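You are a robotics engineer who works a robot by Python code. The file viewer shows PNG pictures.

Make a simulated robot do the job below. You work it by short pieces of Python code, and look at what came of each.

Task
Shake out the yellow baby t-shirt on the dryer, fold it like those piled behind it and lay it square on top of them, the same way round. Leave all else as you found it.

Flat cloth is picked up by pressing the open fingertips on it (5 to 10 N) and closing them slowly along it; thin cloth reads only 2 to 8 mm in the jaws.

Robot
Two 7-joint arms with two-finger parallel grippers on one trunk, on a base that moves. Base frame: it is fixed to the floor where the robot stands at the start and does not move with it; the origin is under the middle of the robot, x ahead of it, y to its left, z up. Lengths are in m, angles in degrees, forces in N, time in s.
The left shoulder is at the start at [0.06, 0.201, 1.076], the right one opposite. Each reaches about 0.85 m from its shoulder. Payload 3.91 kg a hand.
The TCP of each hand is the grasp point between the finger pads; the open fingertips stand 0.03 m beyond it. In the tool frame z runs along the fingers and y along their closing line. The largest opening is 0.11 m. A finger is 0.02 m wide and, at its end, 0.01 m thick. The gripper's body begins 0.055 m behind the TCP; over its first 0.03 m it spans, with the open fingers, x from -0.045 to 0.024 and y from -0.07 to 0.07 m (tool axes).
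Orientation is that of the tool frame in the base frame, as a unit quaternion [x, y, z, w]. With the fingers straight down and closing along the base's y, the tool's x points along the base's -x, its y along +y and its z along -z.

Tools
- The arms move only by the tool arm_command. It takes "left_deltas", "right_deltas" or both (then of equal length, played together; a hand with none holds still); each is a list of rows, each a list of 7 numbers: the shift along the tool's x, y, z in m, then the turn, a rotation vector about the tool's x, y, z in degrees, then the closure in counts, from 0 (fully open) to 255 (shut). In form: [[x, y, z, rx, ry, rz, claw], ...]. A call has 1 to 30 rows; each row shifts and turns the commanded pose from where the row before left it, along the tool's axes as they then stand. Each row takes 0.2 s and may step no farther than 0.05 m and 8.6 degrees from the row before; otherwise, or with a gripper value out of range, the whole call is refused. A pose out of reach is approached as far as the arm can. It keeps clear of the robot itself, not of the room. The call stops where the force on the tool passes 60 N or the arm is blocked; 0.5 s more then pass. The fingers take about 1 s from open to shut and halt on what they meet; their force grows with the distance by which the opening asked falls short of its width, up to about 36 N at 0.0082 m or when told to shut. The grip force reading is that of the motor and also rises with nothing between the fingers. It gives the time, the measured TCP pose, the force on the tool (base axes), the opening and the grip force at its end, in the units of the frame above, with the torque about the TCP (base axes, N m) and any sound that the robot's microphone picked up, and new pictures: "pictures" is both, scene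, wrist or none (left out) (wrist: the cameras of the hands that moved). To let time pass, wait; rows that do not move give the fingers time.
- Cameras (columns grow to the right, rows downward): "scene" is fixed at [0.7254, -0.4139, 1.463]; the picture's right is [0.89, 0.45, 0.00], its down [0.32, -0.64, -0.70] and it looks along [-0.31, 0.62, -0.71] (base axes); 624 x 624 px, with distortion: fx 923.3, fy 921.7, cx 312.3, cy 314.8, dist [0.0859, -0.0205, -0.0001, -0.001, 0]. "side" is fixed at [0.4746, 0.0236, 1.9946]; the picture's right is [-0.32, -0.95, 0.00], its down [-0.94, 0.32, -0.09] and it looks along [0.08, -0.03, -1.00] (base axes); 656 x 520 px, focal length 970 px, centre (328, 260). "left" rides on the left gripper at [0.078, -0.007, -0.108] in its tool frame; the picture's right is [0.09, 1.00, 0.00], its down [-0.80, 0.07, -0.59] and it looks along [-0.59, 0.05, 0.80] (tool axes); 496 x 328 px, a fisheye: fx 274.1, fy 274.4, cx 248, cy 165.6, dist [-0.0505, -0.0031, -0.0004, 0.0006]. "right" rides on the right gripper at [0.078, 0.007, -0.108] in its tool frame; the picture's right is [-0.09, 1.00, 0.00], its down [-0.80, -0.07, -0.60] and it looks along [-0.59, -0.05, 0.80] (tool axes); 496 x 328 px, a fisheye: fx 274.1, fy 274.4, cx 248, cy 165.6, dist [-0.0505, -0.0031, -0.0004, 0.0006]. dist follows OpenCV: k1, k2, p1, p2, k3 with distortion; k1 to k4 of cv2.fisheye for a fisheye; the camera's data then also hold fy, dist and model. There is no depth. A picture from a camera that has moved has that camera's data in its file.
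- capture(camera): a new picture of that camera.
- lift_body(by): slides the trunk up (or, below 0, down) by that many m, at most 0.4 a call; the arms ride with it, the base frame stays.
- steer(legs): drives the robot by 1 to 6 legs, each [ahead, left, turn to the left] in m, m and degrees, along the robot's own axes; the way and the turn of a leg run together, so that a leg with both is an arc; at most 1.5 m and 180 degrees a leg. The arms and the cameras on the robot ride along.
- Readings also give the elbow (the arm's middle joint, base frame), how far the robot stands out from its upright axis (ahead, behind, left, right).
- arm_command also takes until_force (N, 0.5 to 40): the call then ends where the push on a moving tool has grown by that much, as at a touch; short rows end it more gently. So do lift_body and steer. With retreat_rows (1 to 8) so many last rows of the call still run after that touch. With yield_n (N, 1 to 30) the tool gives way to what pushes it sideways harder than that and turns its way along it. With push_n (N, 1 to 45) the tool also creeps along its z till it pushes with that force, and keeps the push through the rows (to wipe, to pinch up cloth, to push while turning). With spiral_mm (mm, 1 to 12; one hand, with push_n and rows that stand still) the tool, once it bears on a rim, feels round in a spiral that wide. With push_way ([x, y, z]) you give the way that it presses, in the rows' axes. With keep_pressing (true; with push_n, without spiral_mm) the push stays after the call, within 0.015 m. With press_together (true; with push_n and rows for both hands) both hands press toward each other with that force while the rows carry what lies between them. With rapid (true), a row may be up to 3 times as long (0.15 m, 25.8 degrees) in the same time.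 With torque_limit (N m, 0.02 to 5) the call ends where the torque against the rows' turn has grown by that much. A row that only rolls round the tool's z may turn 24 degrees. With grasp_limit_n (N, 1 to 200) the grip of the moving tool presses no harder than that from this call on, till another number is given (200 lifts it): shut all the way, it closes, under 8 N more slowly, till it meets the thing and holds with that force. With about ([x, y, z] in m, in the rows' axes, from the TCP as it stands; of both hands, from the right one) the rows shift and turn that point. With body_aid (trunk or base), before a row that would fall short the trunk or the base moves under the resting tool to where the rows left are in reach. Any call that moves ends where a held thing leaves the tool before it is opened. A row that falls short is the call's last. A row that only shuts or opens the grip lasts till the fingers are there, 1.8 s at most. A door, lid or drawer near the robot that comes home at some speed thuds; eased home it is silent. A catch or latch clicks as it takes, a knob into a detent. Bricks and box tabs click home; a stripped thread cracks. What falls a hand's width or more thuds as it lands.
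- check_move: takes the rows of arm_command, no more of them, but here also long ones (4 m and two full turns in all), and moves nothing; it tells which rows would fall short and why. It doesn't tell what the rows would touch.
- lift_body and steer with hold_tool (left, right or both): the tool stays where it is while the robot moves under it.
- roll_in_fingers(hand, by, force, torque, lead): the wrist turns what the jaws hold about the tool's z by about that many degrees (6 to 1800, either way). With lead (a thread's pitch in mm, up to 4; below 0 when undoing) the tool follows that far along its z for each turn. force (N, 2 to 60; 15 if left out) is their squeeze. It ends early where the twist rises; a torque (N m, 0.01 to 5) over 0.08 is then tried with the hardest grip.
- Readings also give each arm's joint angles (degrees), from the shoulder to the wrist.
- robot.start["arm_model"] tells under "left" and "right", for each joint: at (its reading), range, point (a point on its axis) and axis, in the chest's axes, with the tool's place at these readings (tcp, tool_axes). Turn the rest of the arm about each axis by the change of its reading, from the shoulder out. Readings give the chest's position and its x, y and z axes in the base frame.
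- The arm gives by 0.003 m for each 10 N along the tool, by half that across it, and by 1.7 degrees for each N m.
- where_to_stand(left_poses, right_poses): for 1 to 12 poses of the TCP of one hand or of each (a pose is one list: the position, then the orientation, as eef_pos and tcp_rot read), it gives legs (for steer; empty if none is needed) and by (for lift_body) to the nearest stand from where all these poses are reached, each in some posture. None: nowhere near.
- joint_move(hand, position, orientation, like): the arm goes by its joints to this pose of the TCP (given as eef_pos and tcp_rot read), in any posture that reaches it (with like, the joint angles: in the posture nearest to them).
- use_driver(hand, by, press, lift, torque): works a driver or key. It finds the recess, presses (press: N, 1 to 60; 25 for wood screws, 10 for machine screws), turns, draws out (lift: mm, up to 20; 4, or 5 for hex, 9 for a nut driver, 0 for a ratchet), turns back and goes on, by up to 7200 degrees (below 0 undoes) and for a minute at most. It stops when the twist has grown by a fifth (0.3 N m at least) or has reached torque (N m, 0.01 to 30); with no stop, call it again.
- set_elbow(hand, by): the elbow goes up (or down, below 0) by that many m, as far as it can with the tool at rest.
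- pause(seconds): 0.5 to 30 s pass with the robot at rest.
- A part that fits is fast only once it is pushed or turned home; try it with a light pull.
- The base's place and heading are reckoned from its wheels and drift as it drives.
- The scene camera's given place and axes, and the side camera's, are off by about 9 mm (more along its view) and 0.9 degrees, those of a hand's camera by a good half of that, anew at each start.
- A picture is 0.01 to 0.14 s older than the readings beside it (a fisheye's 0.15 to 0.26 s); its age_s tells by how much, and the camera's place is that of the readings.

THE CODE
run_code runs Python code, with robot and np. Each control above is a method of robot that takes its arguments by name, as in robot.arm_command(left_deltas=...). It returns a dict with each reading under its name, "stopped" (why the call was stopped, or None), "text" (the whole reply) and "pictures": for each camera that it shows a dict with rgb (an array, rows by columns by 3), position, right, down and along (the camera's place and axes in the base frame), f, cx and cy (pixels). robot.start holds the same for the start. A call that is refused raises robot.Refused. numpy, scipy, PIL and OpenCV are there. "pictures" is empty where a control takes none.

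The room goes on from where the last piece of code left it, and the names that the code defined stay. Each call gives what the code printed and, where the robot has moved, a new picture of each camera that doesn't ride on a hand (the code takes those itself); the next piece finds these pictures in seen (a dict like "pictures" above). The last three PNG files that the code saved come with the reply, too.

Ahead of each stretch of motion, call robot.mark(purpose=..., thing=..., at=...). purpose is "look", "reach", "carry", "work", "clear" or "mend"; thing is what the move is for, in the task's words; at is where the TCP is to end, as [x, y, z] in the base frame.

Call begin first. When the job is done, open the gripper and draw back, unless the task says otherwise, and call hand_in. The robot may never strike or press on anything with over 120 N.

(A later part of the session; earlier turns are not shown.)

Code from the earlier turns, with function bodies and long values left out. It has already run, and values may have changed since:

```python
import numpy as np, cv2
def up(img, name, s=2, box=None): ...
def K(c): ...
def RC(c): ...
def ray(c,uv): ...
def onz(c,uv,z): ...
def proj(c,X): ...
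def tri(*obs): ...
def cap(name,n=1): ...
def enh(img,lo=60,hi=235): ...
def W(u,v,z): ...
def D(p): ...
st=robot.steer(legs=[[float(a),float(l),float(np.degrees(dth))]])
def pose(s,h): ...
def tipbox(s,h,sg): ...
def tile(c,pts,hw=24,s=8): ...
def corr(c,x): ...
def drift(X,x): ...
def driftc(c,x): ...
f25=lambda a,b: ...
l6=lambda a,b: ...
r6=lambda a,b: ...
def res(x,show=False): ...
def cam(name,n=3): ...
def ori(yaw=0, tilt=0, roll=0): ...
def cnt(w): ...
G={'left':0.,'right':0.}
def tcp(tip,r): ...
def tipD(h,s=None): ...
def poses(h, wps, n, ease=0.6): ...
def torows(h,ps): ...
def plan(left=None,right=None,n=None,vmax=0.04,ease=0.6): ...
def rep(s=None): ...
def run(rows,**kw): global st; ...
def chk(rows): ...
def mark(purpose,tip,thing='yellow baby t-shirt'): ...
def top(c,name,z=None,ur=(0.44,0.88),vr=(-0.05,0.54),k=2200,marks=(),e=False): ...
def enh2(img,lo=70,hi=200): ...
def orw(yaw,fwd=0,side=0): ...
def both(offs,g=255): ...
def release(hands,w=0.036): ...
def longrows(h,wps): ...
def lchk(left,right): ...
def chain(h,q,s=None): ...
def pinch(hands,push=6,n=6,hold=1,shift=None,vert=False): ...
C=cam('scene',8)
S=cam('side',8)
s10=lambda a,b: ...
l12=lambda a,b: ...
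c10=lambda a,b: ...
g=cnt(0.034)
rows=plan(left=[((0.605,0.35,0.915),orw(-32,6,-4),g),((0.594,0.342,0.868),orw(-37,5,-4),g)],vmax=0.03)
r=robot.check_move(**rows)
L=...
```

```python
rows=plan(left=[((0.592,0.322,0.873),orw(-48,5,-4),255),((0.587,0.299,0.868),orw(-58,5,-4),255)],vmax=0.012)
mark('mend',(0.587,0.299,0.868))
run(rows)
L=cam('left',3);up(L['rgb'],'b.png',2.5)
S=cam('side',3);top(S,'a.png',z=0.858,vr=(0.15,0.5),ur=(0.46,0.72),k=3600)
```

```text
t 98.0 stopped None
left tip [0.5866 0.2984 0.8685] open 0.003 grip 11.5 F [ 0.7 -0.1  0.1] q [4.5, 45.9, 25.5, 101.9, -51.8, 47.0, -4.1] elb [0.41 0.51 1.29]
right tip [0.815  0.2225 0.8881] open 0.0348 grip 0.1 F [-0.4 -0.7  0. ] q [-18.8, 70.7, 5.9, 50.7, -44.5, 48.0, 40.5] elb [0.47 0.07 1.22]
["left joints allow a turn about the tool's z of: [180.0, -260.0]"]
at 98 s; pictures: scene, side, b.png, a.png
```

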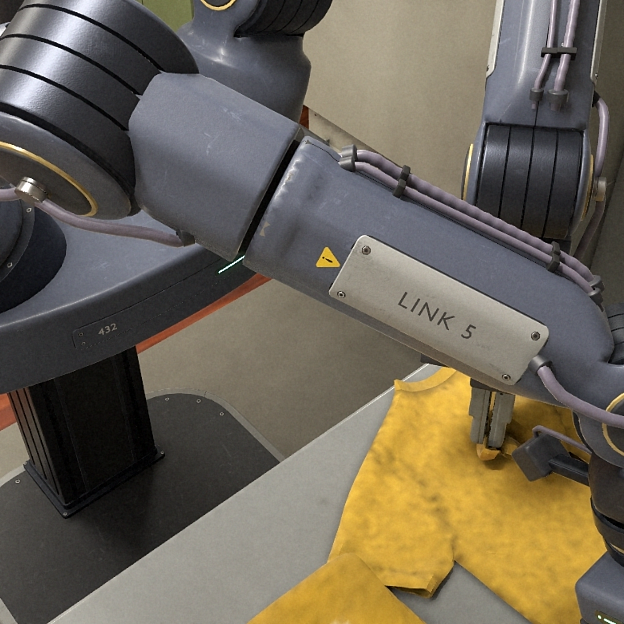

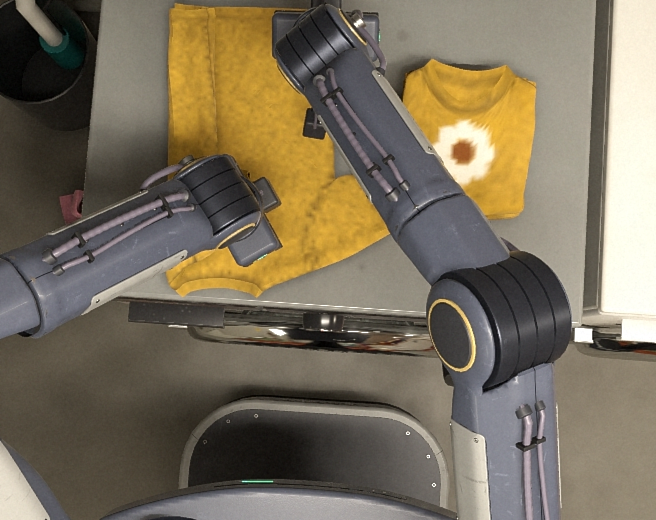

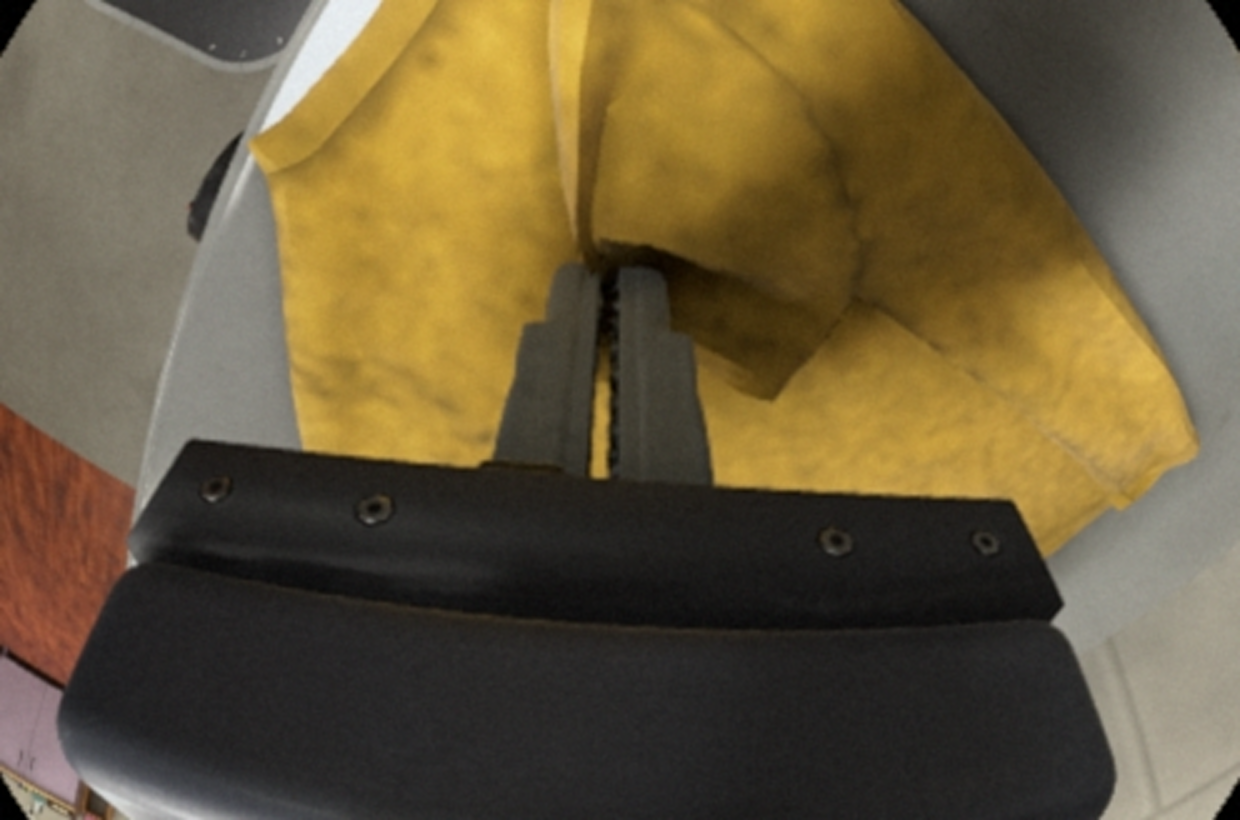

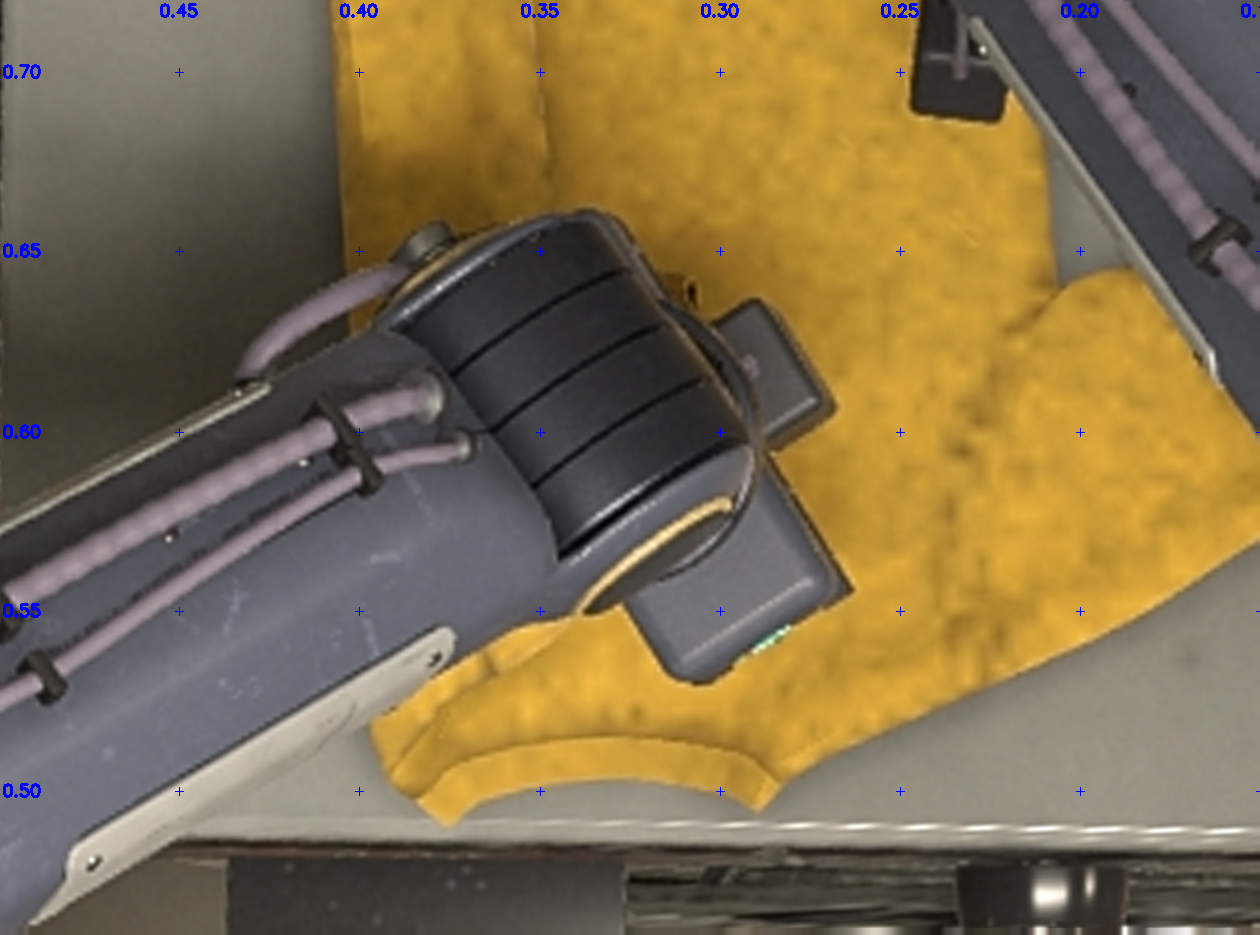

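```python
Rr=cam('right',4)
up(Rr['rgb'],'c.png',2)
Rh=(tuple(tipD('right')),pose(st,'right')[1],170)
lchk([((0.587,0.29,0.90),ori(-60,10),170),((0.58,0.148,0.88),ori(-61,26),170),((0.581,0.148,0.856),ori(-61,26),170),
      ((0.581,0.19,0.90),orw(-35,25,-15),255),((0.581,0.26,0.925),orw(0,36,-8),255),((0.581,0.33,0.905),orw(35,28,-4),255),((0.581,0.37,0.875),orw(58,18,0),255)],
      [Rh]*2+[((0.828,0.225,0.856),orw(2,26),170),((0.828,0.245,0.885),orw(0,28,-4),255),((0.828,0.265,0.89),orw(0,30,-8),255),((0.828,0.29,0.88),orw(0,30,-12),255),((0.828,0.305,0.867),orw(0,30,-15),255)])
mark('clear',(0.587,0.29,0.9))
release(['left'],0.018)
g=cnt(0.036)
rows=plan(left=[((0.586,0.288,0.898),ori(-59,10),cnt(0.018)),((0.58,0.21,0.90),ori(-61,20),g),((0.577,0.152,0.882),ori(-61,26),g)],vmax=0.035)
r=robot.check_move(**rows);print(len(rows['left_deltas']),r['text'])
if 'every row is in reach' in r['text']:
    mark('reach',(0.581,0.148,0.856))
    run(rows)
    L=cam('left',3);up(L['rgb'],'b.png',2.5)
    S=cam('side',3);top(S,'a.png',z=0.858,vr=(0.0,0.58))
```

```text
every row is in reach
t 98.9 stopped None
left tip [0.587  0.2991 0.8681] open 0.018 grip 0.0 F [ 0.4 -0.  -0.2] q [4.6, 46.0, 25.5, 101.8, -51.8, 47.0, -4.3] elb [0.41 0.51 1.29]
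right tip [0.8151 0.2225 0.8883] open 0.0348 grip 0.0 F [-0.2 -0.8  0.1] q [-18.8, 70.7, 5.9, 50.7, -44.5, 48.0, 40.5] elb [0.47 0.07 1.22]
["left joints allow a turn about the tool's z of: [180.0, -260.0]"]
7 every row is in reach
t 100.7 stopped None
left tip [0.5767 0.1507 0.8825] open 0.034 grip 0.1 F [ 0.4 -0.   0.1] q [-5.6, 49.7, 25.7, 104.6, -56.0, 25.6, 8.6] elb [0.42 0.46 1.29]
right tip [0.815  0.2223 0.8883] open 0.0348 grip 0.0 F [-0.5 -0.2  0. ] q [-18.8, 70.6, 5.9, 50.7, -44.5, 48.0, 40.5] elb [0.47 0.07 1.22]
["left joints allow a turn about the tool's z of: [190.0, -260.0]"]
at 101 s; pictures: scene, side, c.png, b.png, a.png
```

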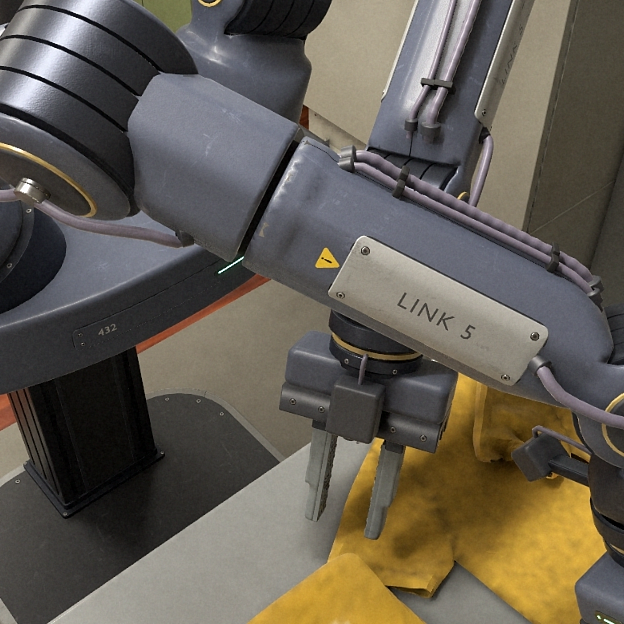

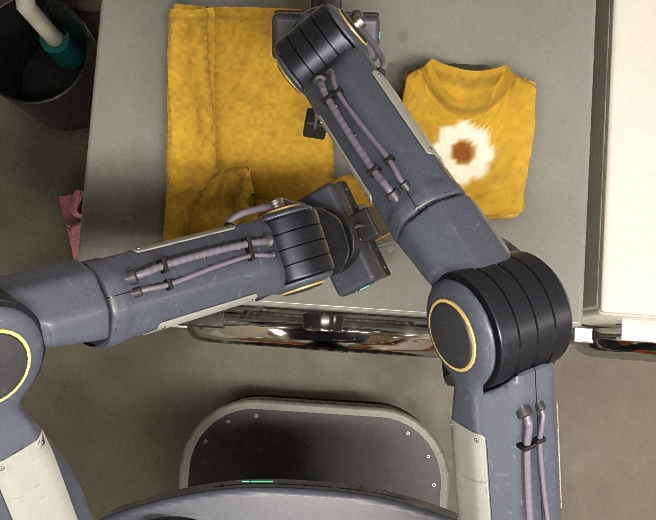

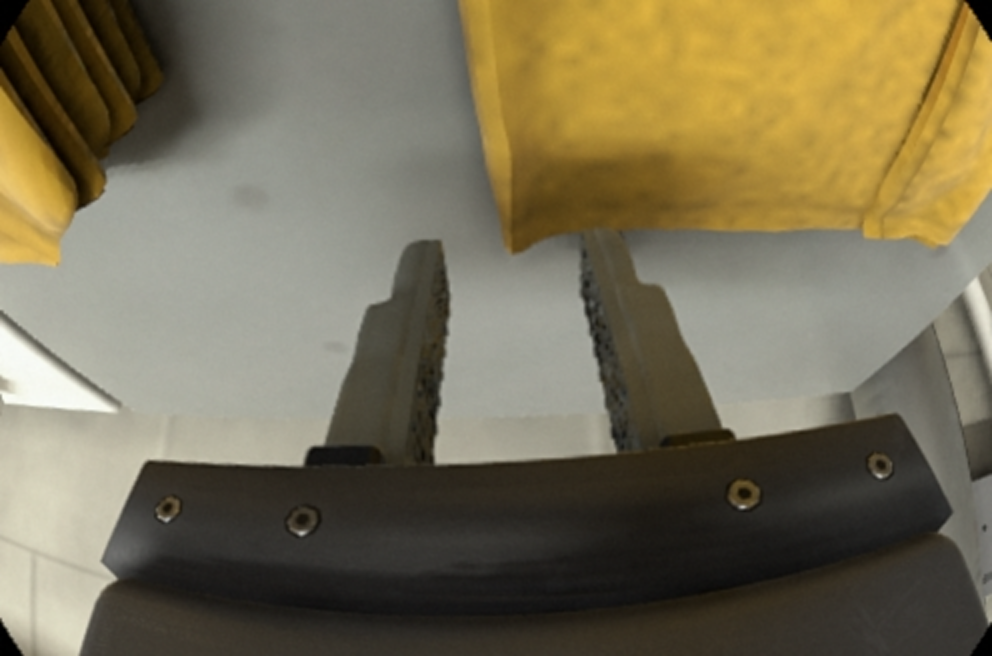

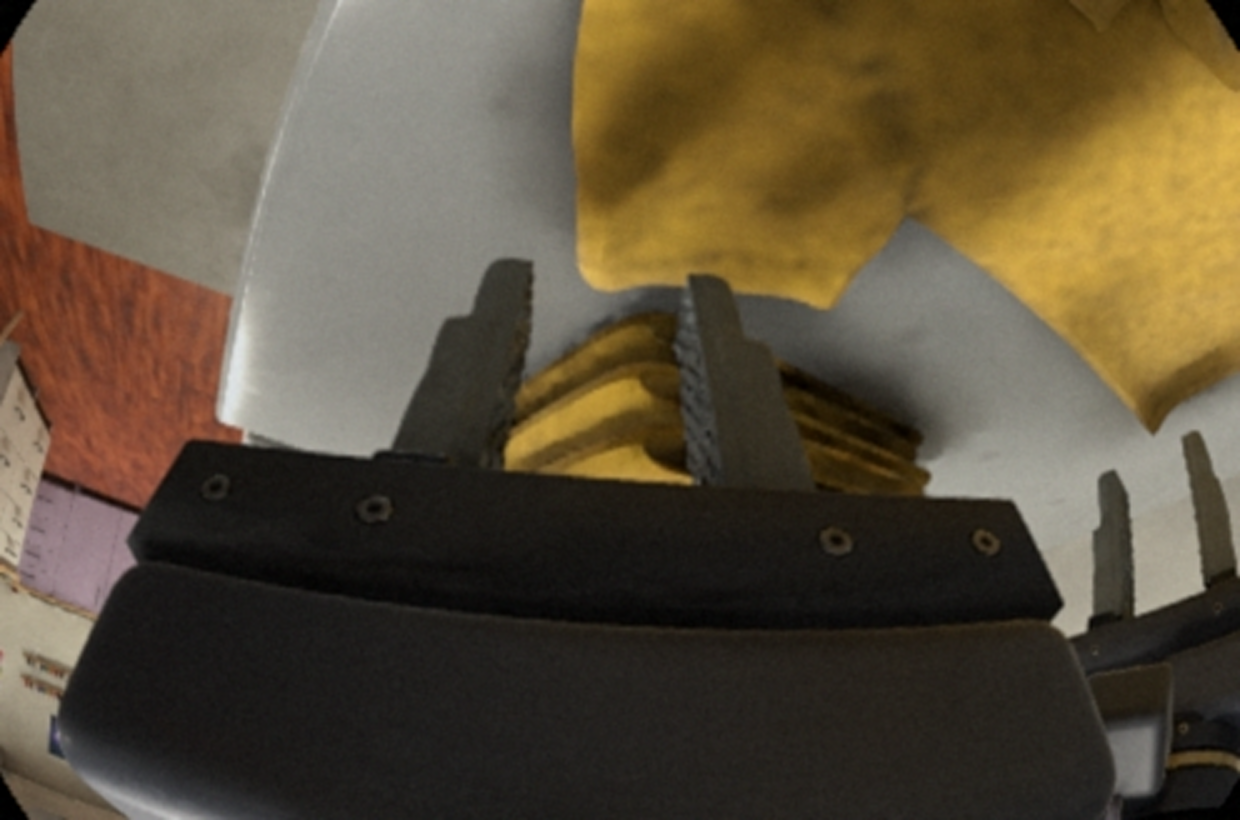

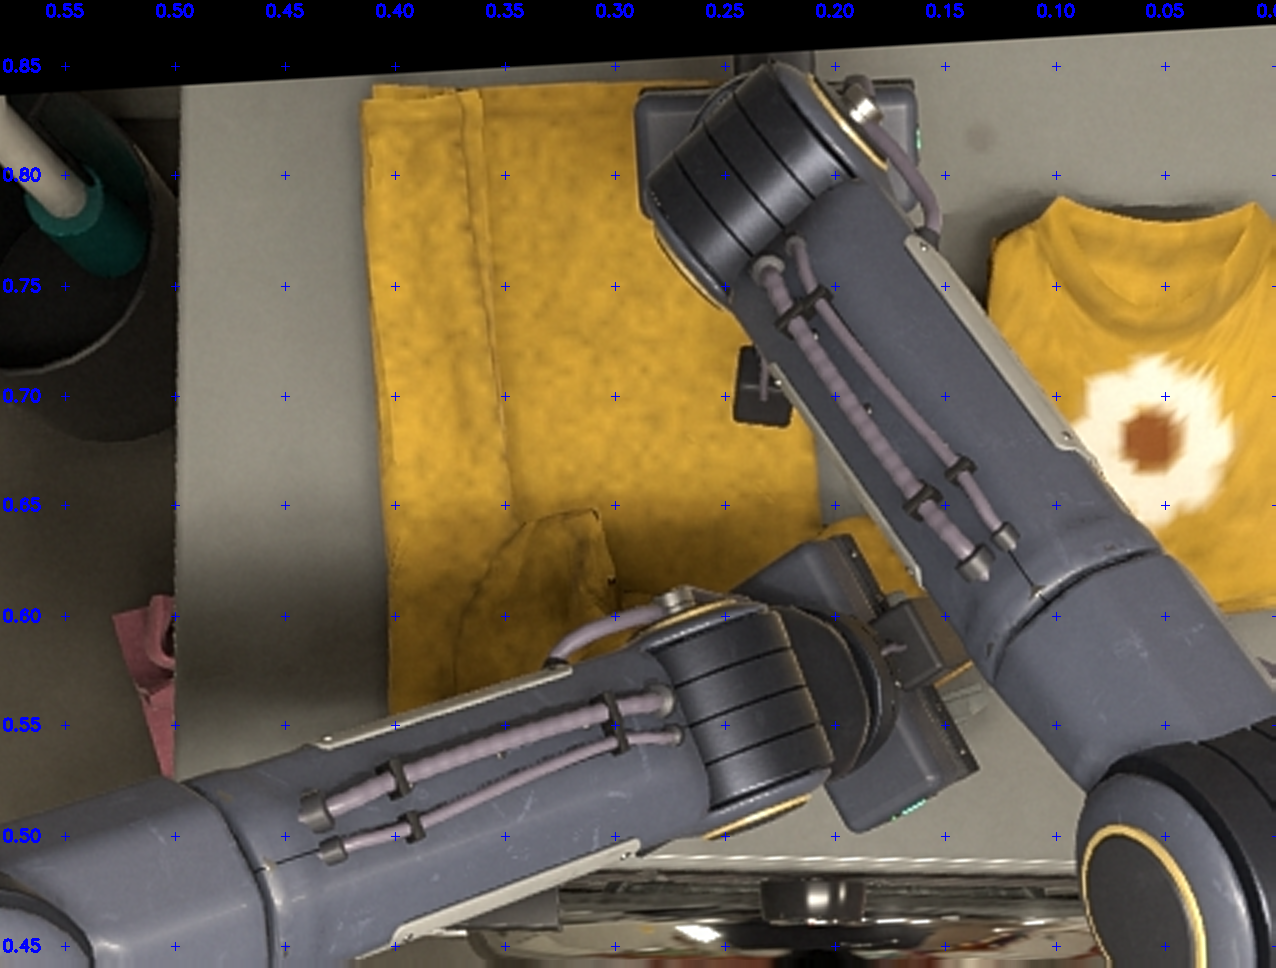

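```python
Rr=cam('right',3)
a=D(onz(L,[f25(585,283),f25(577,240),f25(573,120),f25(610,292),f25(830,308)],0.86));print(a)
b=D(onz(Rr,[(512/2,252/2),(503/2,240/2),(486/2,160/2),(560/2,236/2)],0.858));print(b)
e=np.array([0.48,-0.877]);nn=np.array([0.877,0.48])
cl=a[1,:2]+e*(-0.003)+nn*0.004; print(cl)
cr=np.array([b[3,0]-0.013,b[2,1]+0.005]);print(cr)
rows=plan(left=[((cl[0],cl[1],0.858),ori(-61,24),G['left'])],right=[((cr[0],cr[1],0.858),orw(2,25),G['right'])],vmax=0.016)
r=robot.check_move(**rows);print(len(rows['left_deltas']),r['text'])
if 'every row is in reach' in r['text']:
    mark('reach',(cl[0],cl[1],0.856))
    run(rows)
    L=cam('left',3);up(L['rgb'],'b.png',2);Rr=cam('right',3);up(Rr['rgb'],'c.png',2)
```

```text
[[0.5833 0.1306 0.86  ]
 [0.5721 0.1449 0.86  ]
 [0.5507 0.1786 0.86  ]
 [0.5912 0.1313 0.86  ]
 [0.6458 0.165  0.86  ]]
[[0.8514 0.2223 0.858 ]
 [0.8443 0.2194 0.858 ]
 [0.8061 0.216  0.858 ]
 [0.8433 0.2387 0.858 ]]
[0.5742 0.1495]
[0.8303 0.221 ]
3 every row is in reach
t 102.4 stopped None
left tip [0.5742 0.1501 0.8587] open 0.034 grip 0.0 F [0.9 0.  0.1] q [-7.5, 52.6, 22.9, 103.7, -57.6, 24.9, 9.8] elb [0.43 0.45 1.28]
right tip [0.8311 0.2221 0.8579] open 0.0348 grip 0.1 F [-0.5 -0.4  0. ] q [-17.2, 76.4, 6.5, 43.7, -43.7, 48.3, 37.2] elb [0.48 0.07 1.18]
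["left joints allow a turn about the tool's z of: [190.0, -260.0]", "right joints allow a turn about the tool's z of: [150.0, -210.0]"]
at 102 s; pictures: scene, side, b.png, c.png
```

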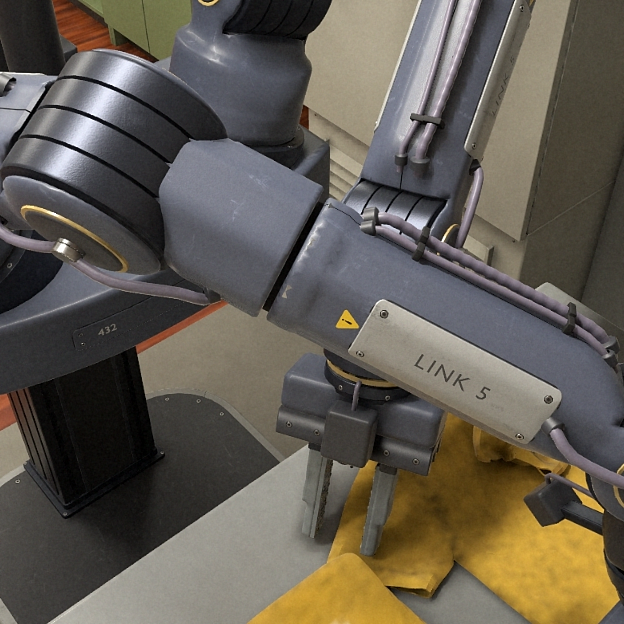

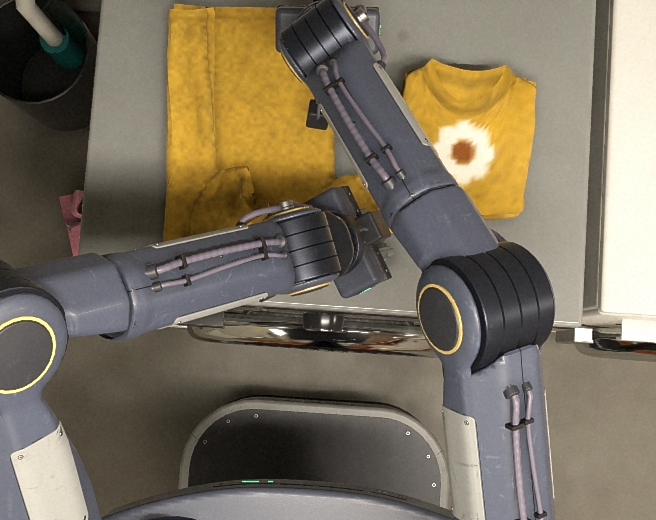

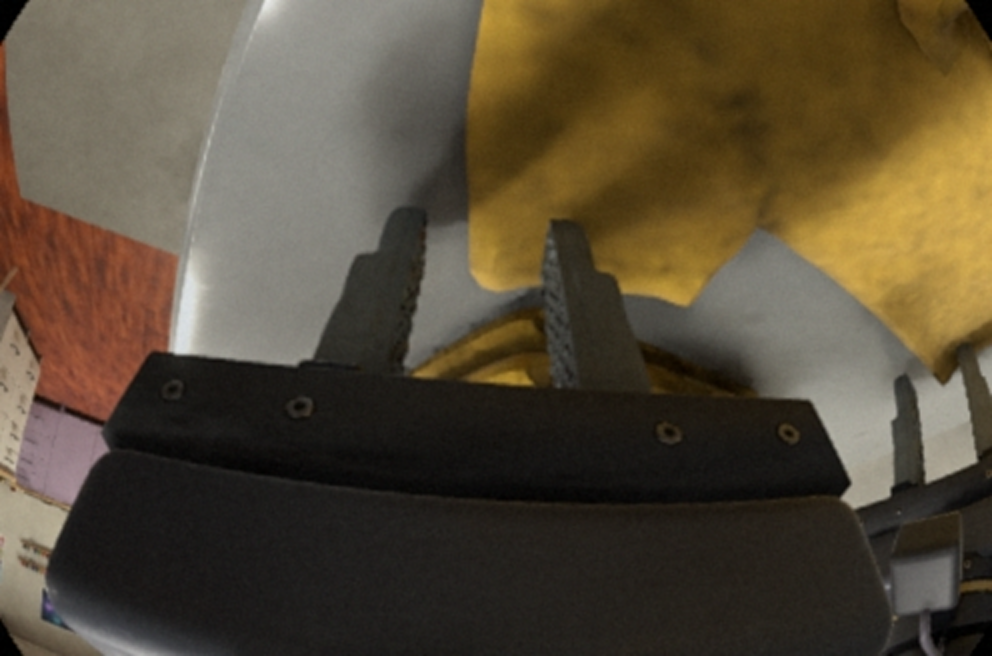

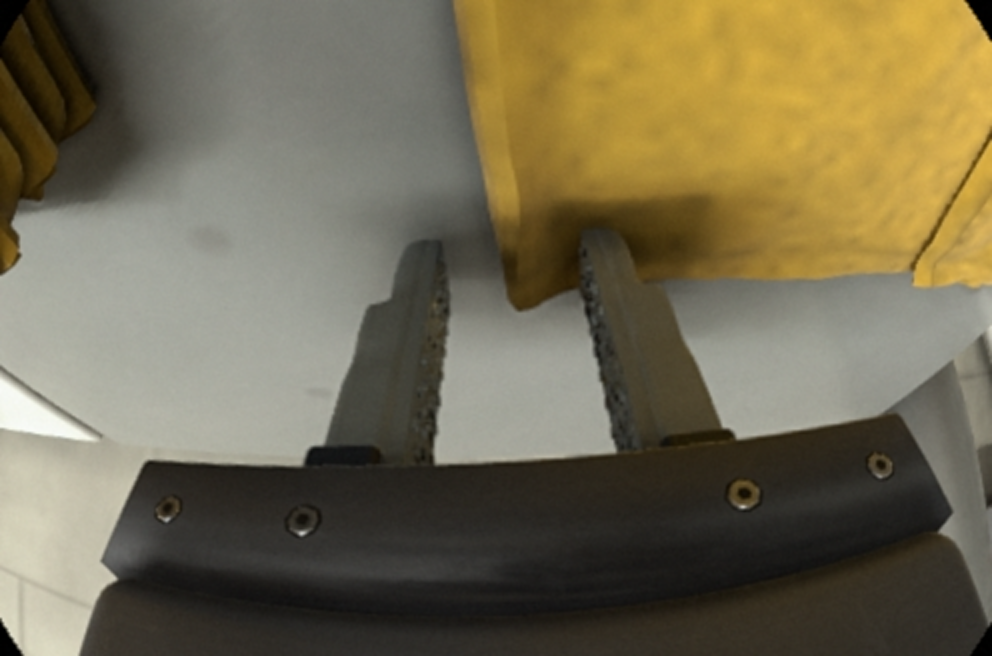

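```python
pinch(['left','right'],shift={'left':(0.0114,0.0062,0),'right':(0,0.013,0)})
L=cam('left',3);up(L['rgb'],'b.png',2);Rr=cam('right',3);up(Rr['rgb'],'c.png',2)
```

```text
t 104.4 stopped None
left tip [0.5862 0.1536 0.8561] open 0.0022 grip 35.7 F [-0.2 -0.6  5.5] q [-6.1, 53.7, 23.3, 101.8, -57.1, 25.3, 7.9] elb [0.44 0.45 1.27]
right tip [0.8333 0.235  0.8558] open 0.0028 grip 36.2 F [-1.2 -2.1  7. ] q [-18.2, 78.6, 6.6, 40.4, -43.4, 49.3, 37.2] elb [0.48 0.08 1.17]
["left joints allow a turn about the tool's z of: [190.0, -260.0]", "right joints allow a turn about the tool's z of: [150.0, -210.0]"]
at 104 s; pictures: scene, side, b.png, c.png
```

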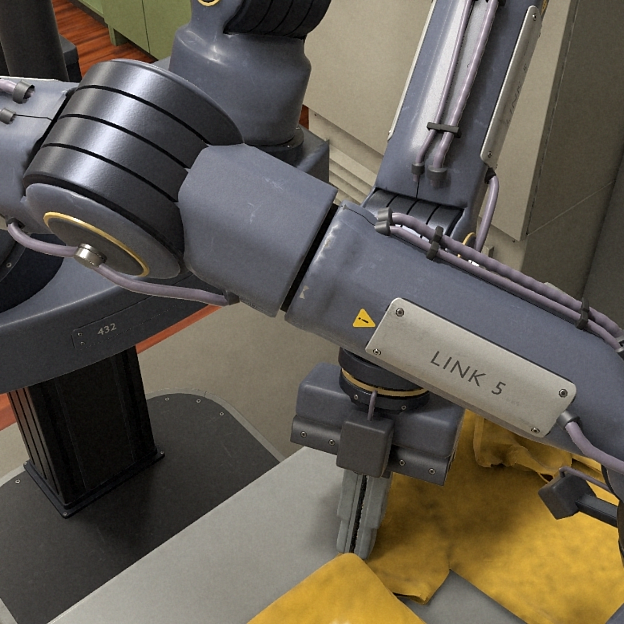

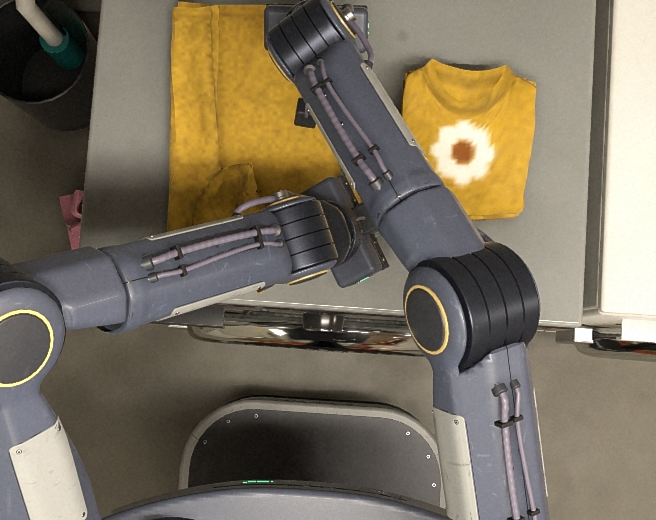

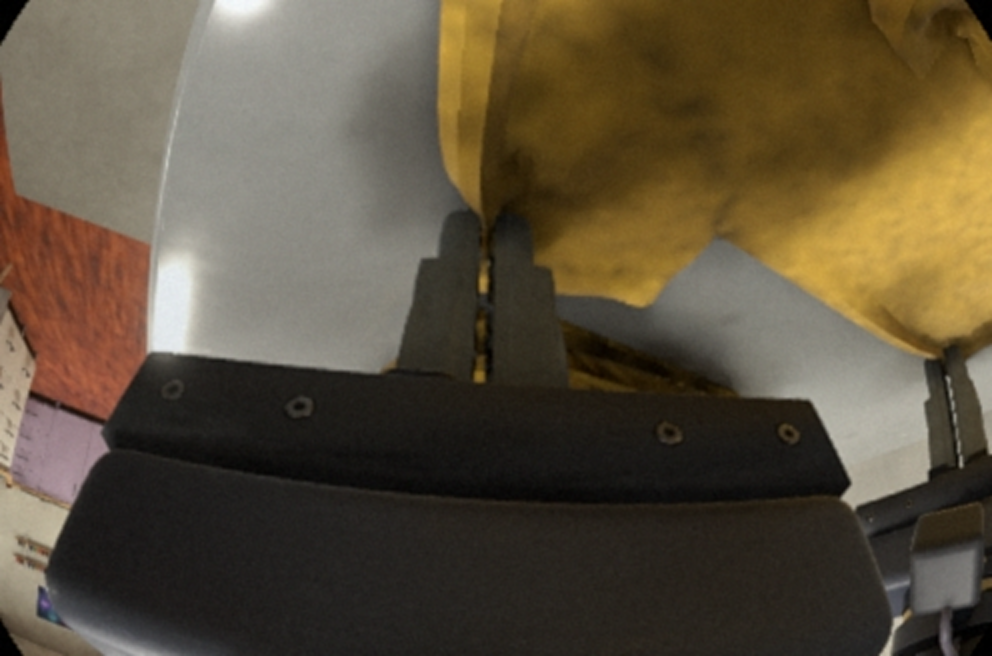

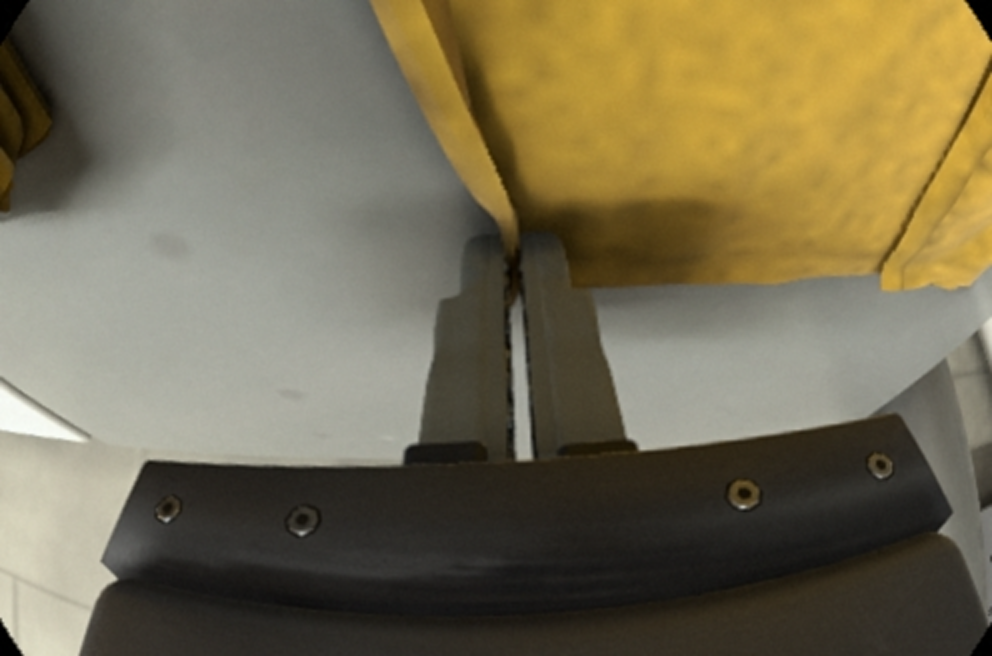

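```python
S=cam('side',3)
def ymask(img):
    h=cv2.cvtColor(img,cv2.COLOR_RGB2HSV); return (h[...,1]>120)&(h[...,0]>10)&(h[...,0]<32)&(h[...,2]>60)
m=ymask(S['rgb'])
for y in (15,60,110,160,210):
    xs=np.where(m[y,100:300])[0]+100; print(y,D(onz(S,(xs[0]-0.5,y),0.858)))
rows=plan(left=[((0.586,0.162,0.882),orw(-52,17,-20),255,0.14),((0.585,0.20,0.915),orw(-30,26,-16),255,0.33),((0.582,0.255,0.928),orw(0,32,-9),255,0.54),((0.58,0.315,0.908),orw(33,26,-5),255,0.78),((0.578,0.354,0.875),orw(58,16,0),255,1)],
          right=[((0.8333,0.237,0.868),orw(2,26,-1),255,0.14),((0.833,0.249,0.881),orw(2,27,-4),255,0.33),((0.832,0.265,0.885),orw(2,28,-9),255,0.54),((0.8315,0.284,0.878),orw(2,29,-14),255,0.78),((0.831,0.294,0.867),orw(2,30,-18),255,1)],vmax=0.025,ease=0.3)
r=robot.check_move(**rows);print(len(rows['left_deltas']),r['text'])
if 'every row is in reach' in r['text']:
    mark('work',(0.578,0.354,0.875))
    run(rows)
    L=cam('left',3);up(L['rgb'],'b.png',2);Rr=cam('right',3);up(Rr['rgb'],'c.png',2)
    S=cam('side',3);top(S,'a.png',z=0.858,vr=(0.0,0.58))
```

```text
15 [0.827  0.4123 0.858 ]
60 [0.7716 0.4107 0.858 ]
110 [0.7109 0.4063 0.858 ]
160 [0.6508 0.4032 0.858 ]
210 [0.5912 0.4001 0.858 ]
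19 right hand would fall short: row 19 (row 19: joint 4 at its end (1 is at the shoulder); short by 0.004 m and 1.0 degrees; no clear posture reaches the last pose from here; it does with the base 0.1 m ahead and 0.0 to the left and the trunk moved by -0.15; it does with the tool turned by [-12.0, -26.0, 9.0] degrees about the base axes; with body_aid the robot looks for a place from which the rows are in reach)
at 104 s; pictures: scene, side
```

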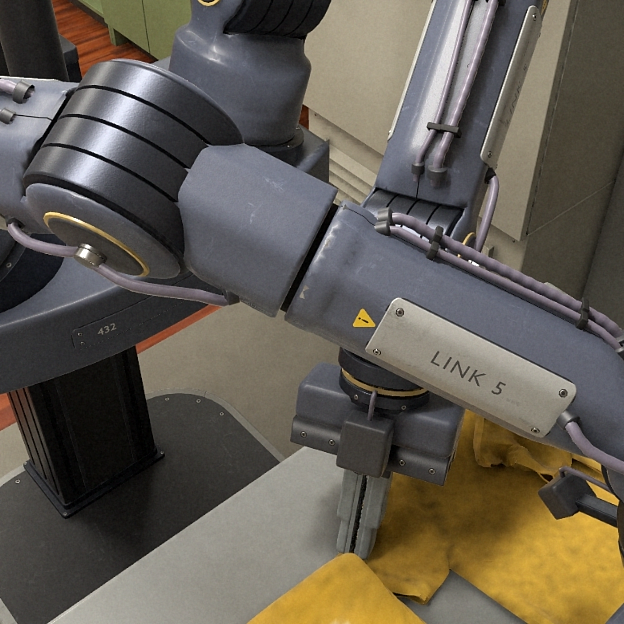

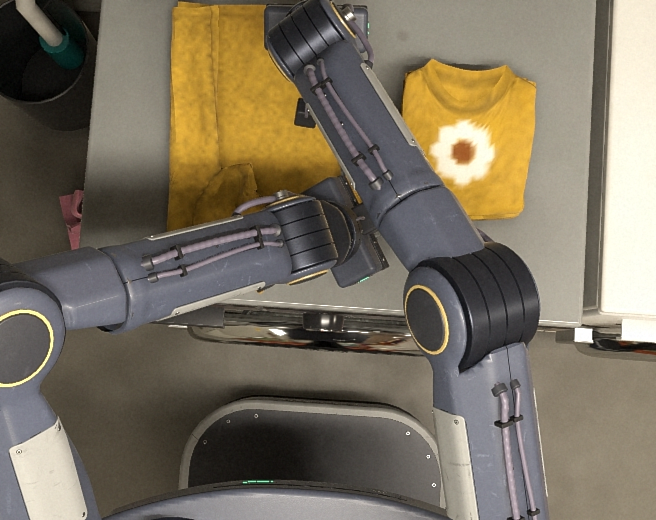

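```python
rows=plan(left=[((0.586,0.162,0.882),orw(-52,17,-20),255,0.14),((0.585,0.20,0.915),orw(-30,26,-16),255,0.33),((0.582,0.255,0.928),orw(0,32,-9),255,0.54),((0.58,0.315,0.908),orw(33,26,-5),255,0.78),((0.578,0.355,0.875),orw(58,16,0),255,1)],
          right=[((0.8333,0.237,0.868),orw(2,27,-1),255,0.14),((0.833,0.25,0.881),orw(2,29,-2),255,0.33),((0.832,0.267,0.885),orw(2,31,-4),255,0.54),((0.8315,0.287,0.878),orw(2,32,-7),255,0.78),((0.831,0.298,0.867),orw(2,33,-9),255,1)],vmax=0.025,ease=0.3)
r=robot.check_move(**rows);print(len(rows['left_deltas']),r['text'])
if 'every row is in reach' in r['text']:
    mark('work',(0.578,0.355,0.875))
    run(rows)
    L=cam('left',3);up(L['rgb'],'b.png',2);Rr=cam('right',3);up(Rr['rgb'],'c.png',2)
    S=cam('side',3);top(S,'a.png',z=0.858,vr=(0.0,0.58))
```

```text
19 every row is in reach
t 109.4 stopped None
left tip [0.5796 0.3567 0.8728] open 0.002 grip 36.4 F [ 0.8 -0.3 -0.1] q [-24.2, 37.1, -17.8, 114.1, -34.1, 21.3, 97.2] elb [0.35 0.43 1.36]
right tip [0.8307 0.2989 0.8631] open 0.0028 grip 36.3 F [-0.3 -0.6  0.5] q [-29.7, 87.2, -1.6, 30.1, -48.6, 54.9, 47.6] elb [0.46 0.16 1.15]
["left joints allow a turn about the tool's z of: [300.0, -160.0]", "right joints allow a turn about the tool's z of: [130.0, -220.0]"]
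at 109 s; pictures: scene, side, b.png, c.png, a.png
```

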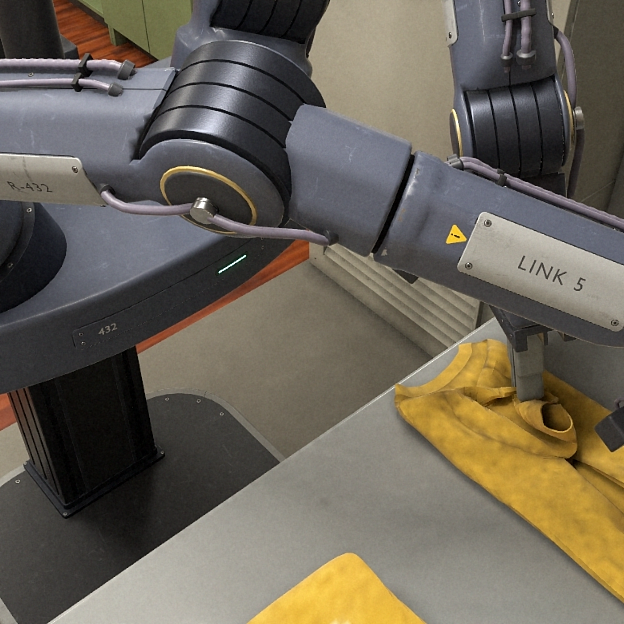

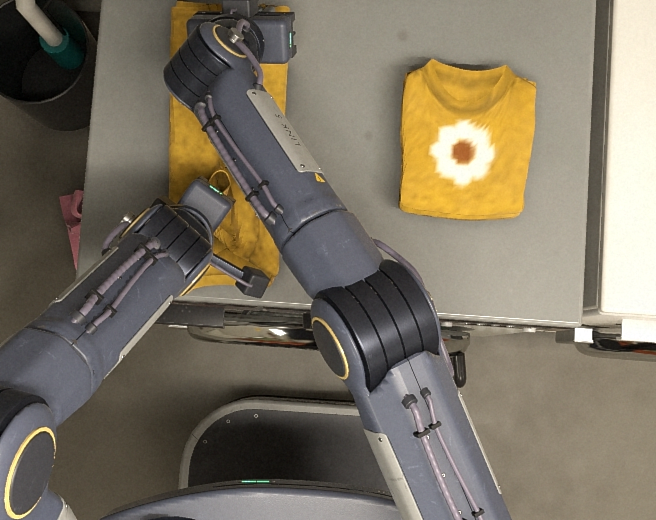

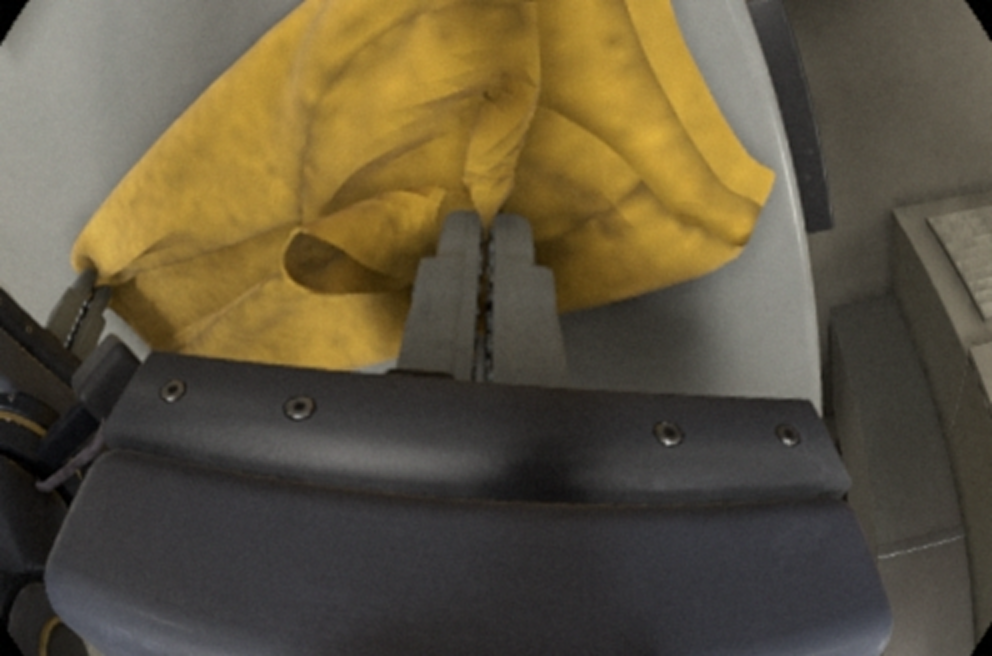

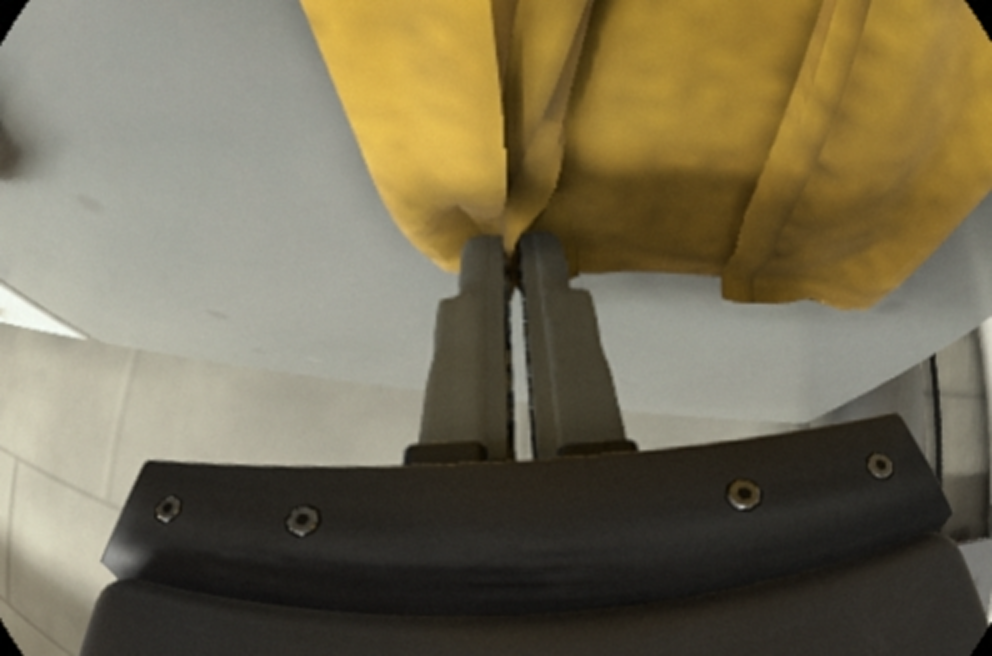

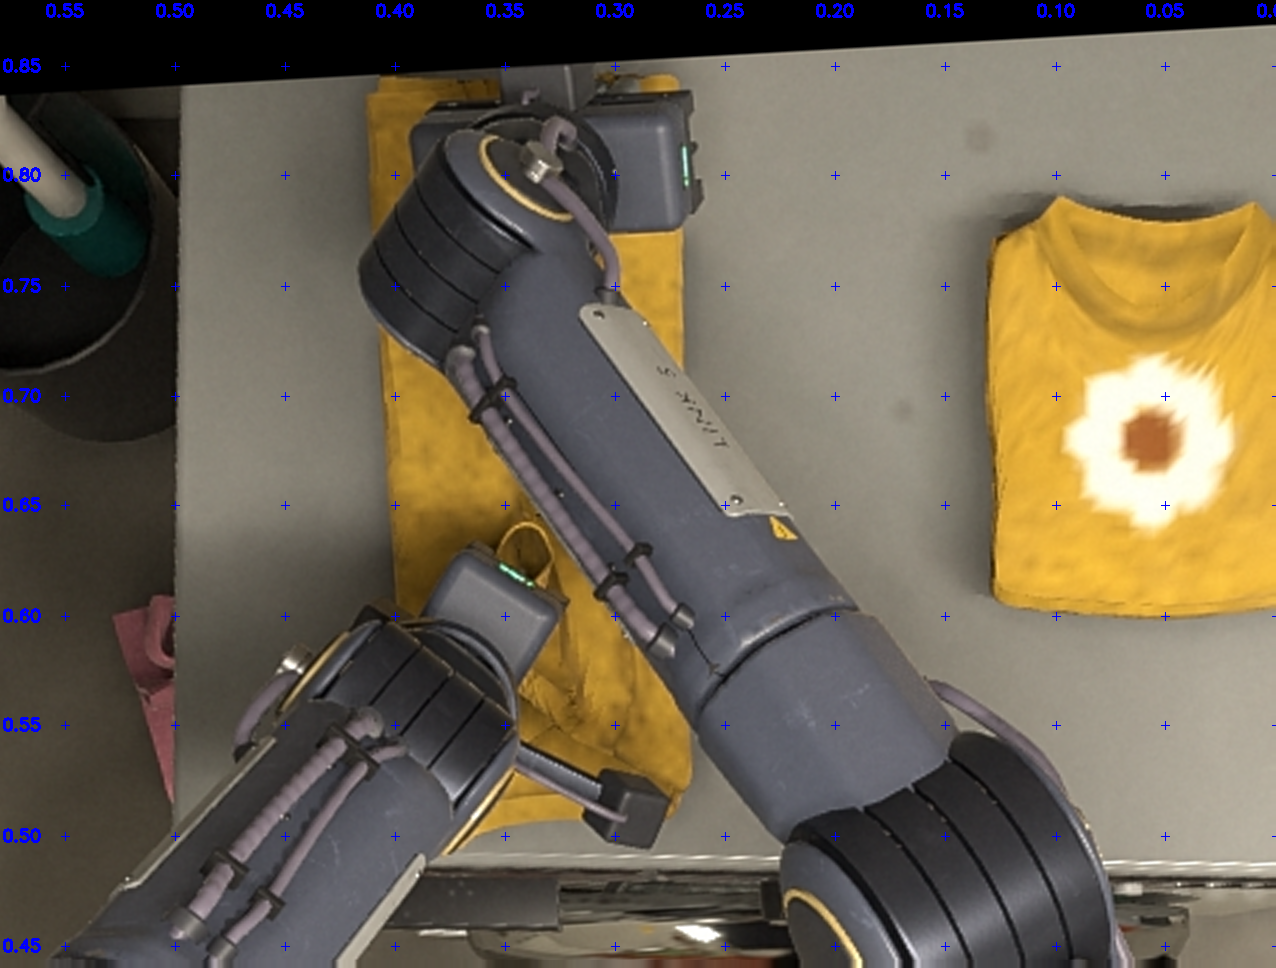

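```python
C=cam('scene',6);L=cam('left',6)
up(C['rgb'],'a.png',5,(385,320,624,540));up(L['rgb'],'b.png',4.5,(120,0,400,190))
print(D(onz(C,[(395,410),(440,455),(490,497),(550,545),(615,600)],0.856)))
```

```text
[[0.5146 0.2695 0.856 ]
 [0.5714 0.2642 0.856 ]
 [0.6241 0.2644 0.856 ]
 [0.6806 0.2662 0.856 ]
 [0.7375 0.2661 0.856 ]]
at 109 s; pictures: a.png, b.png
```

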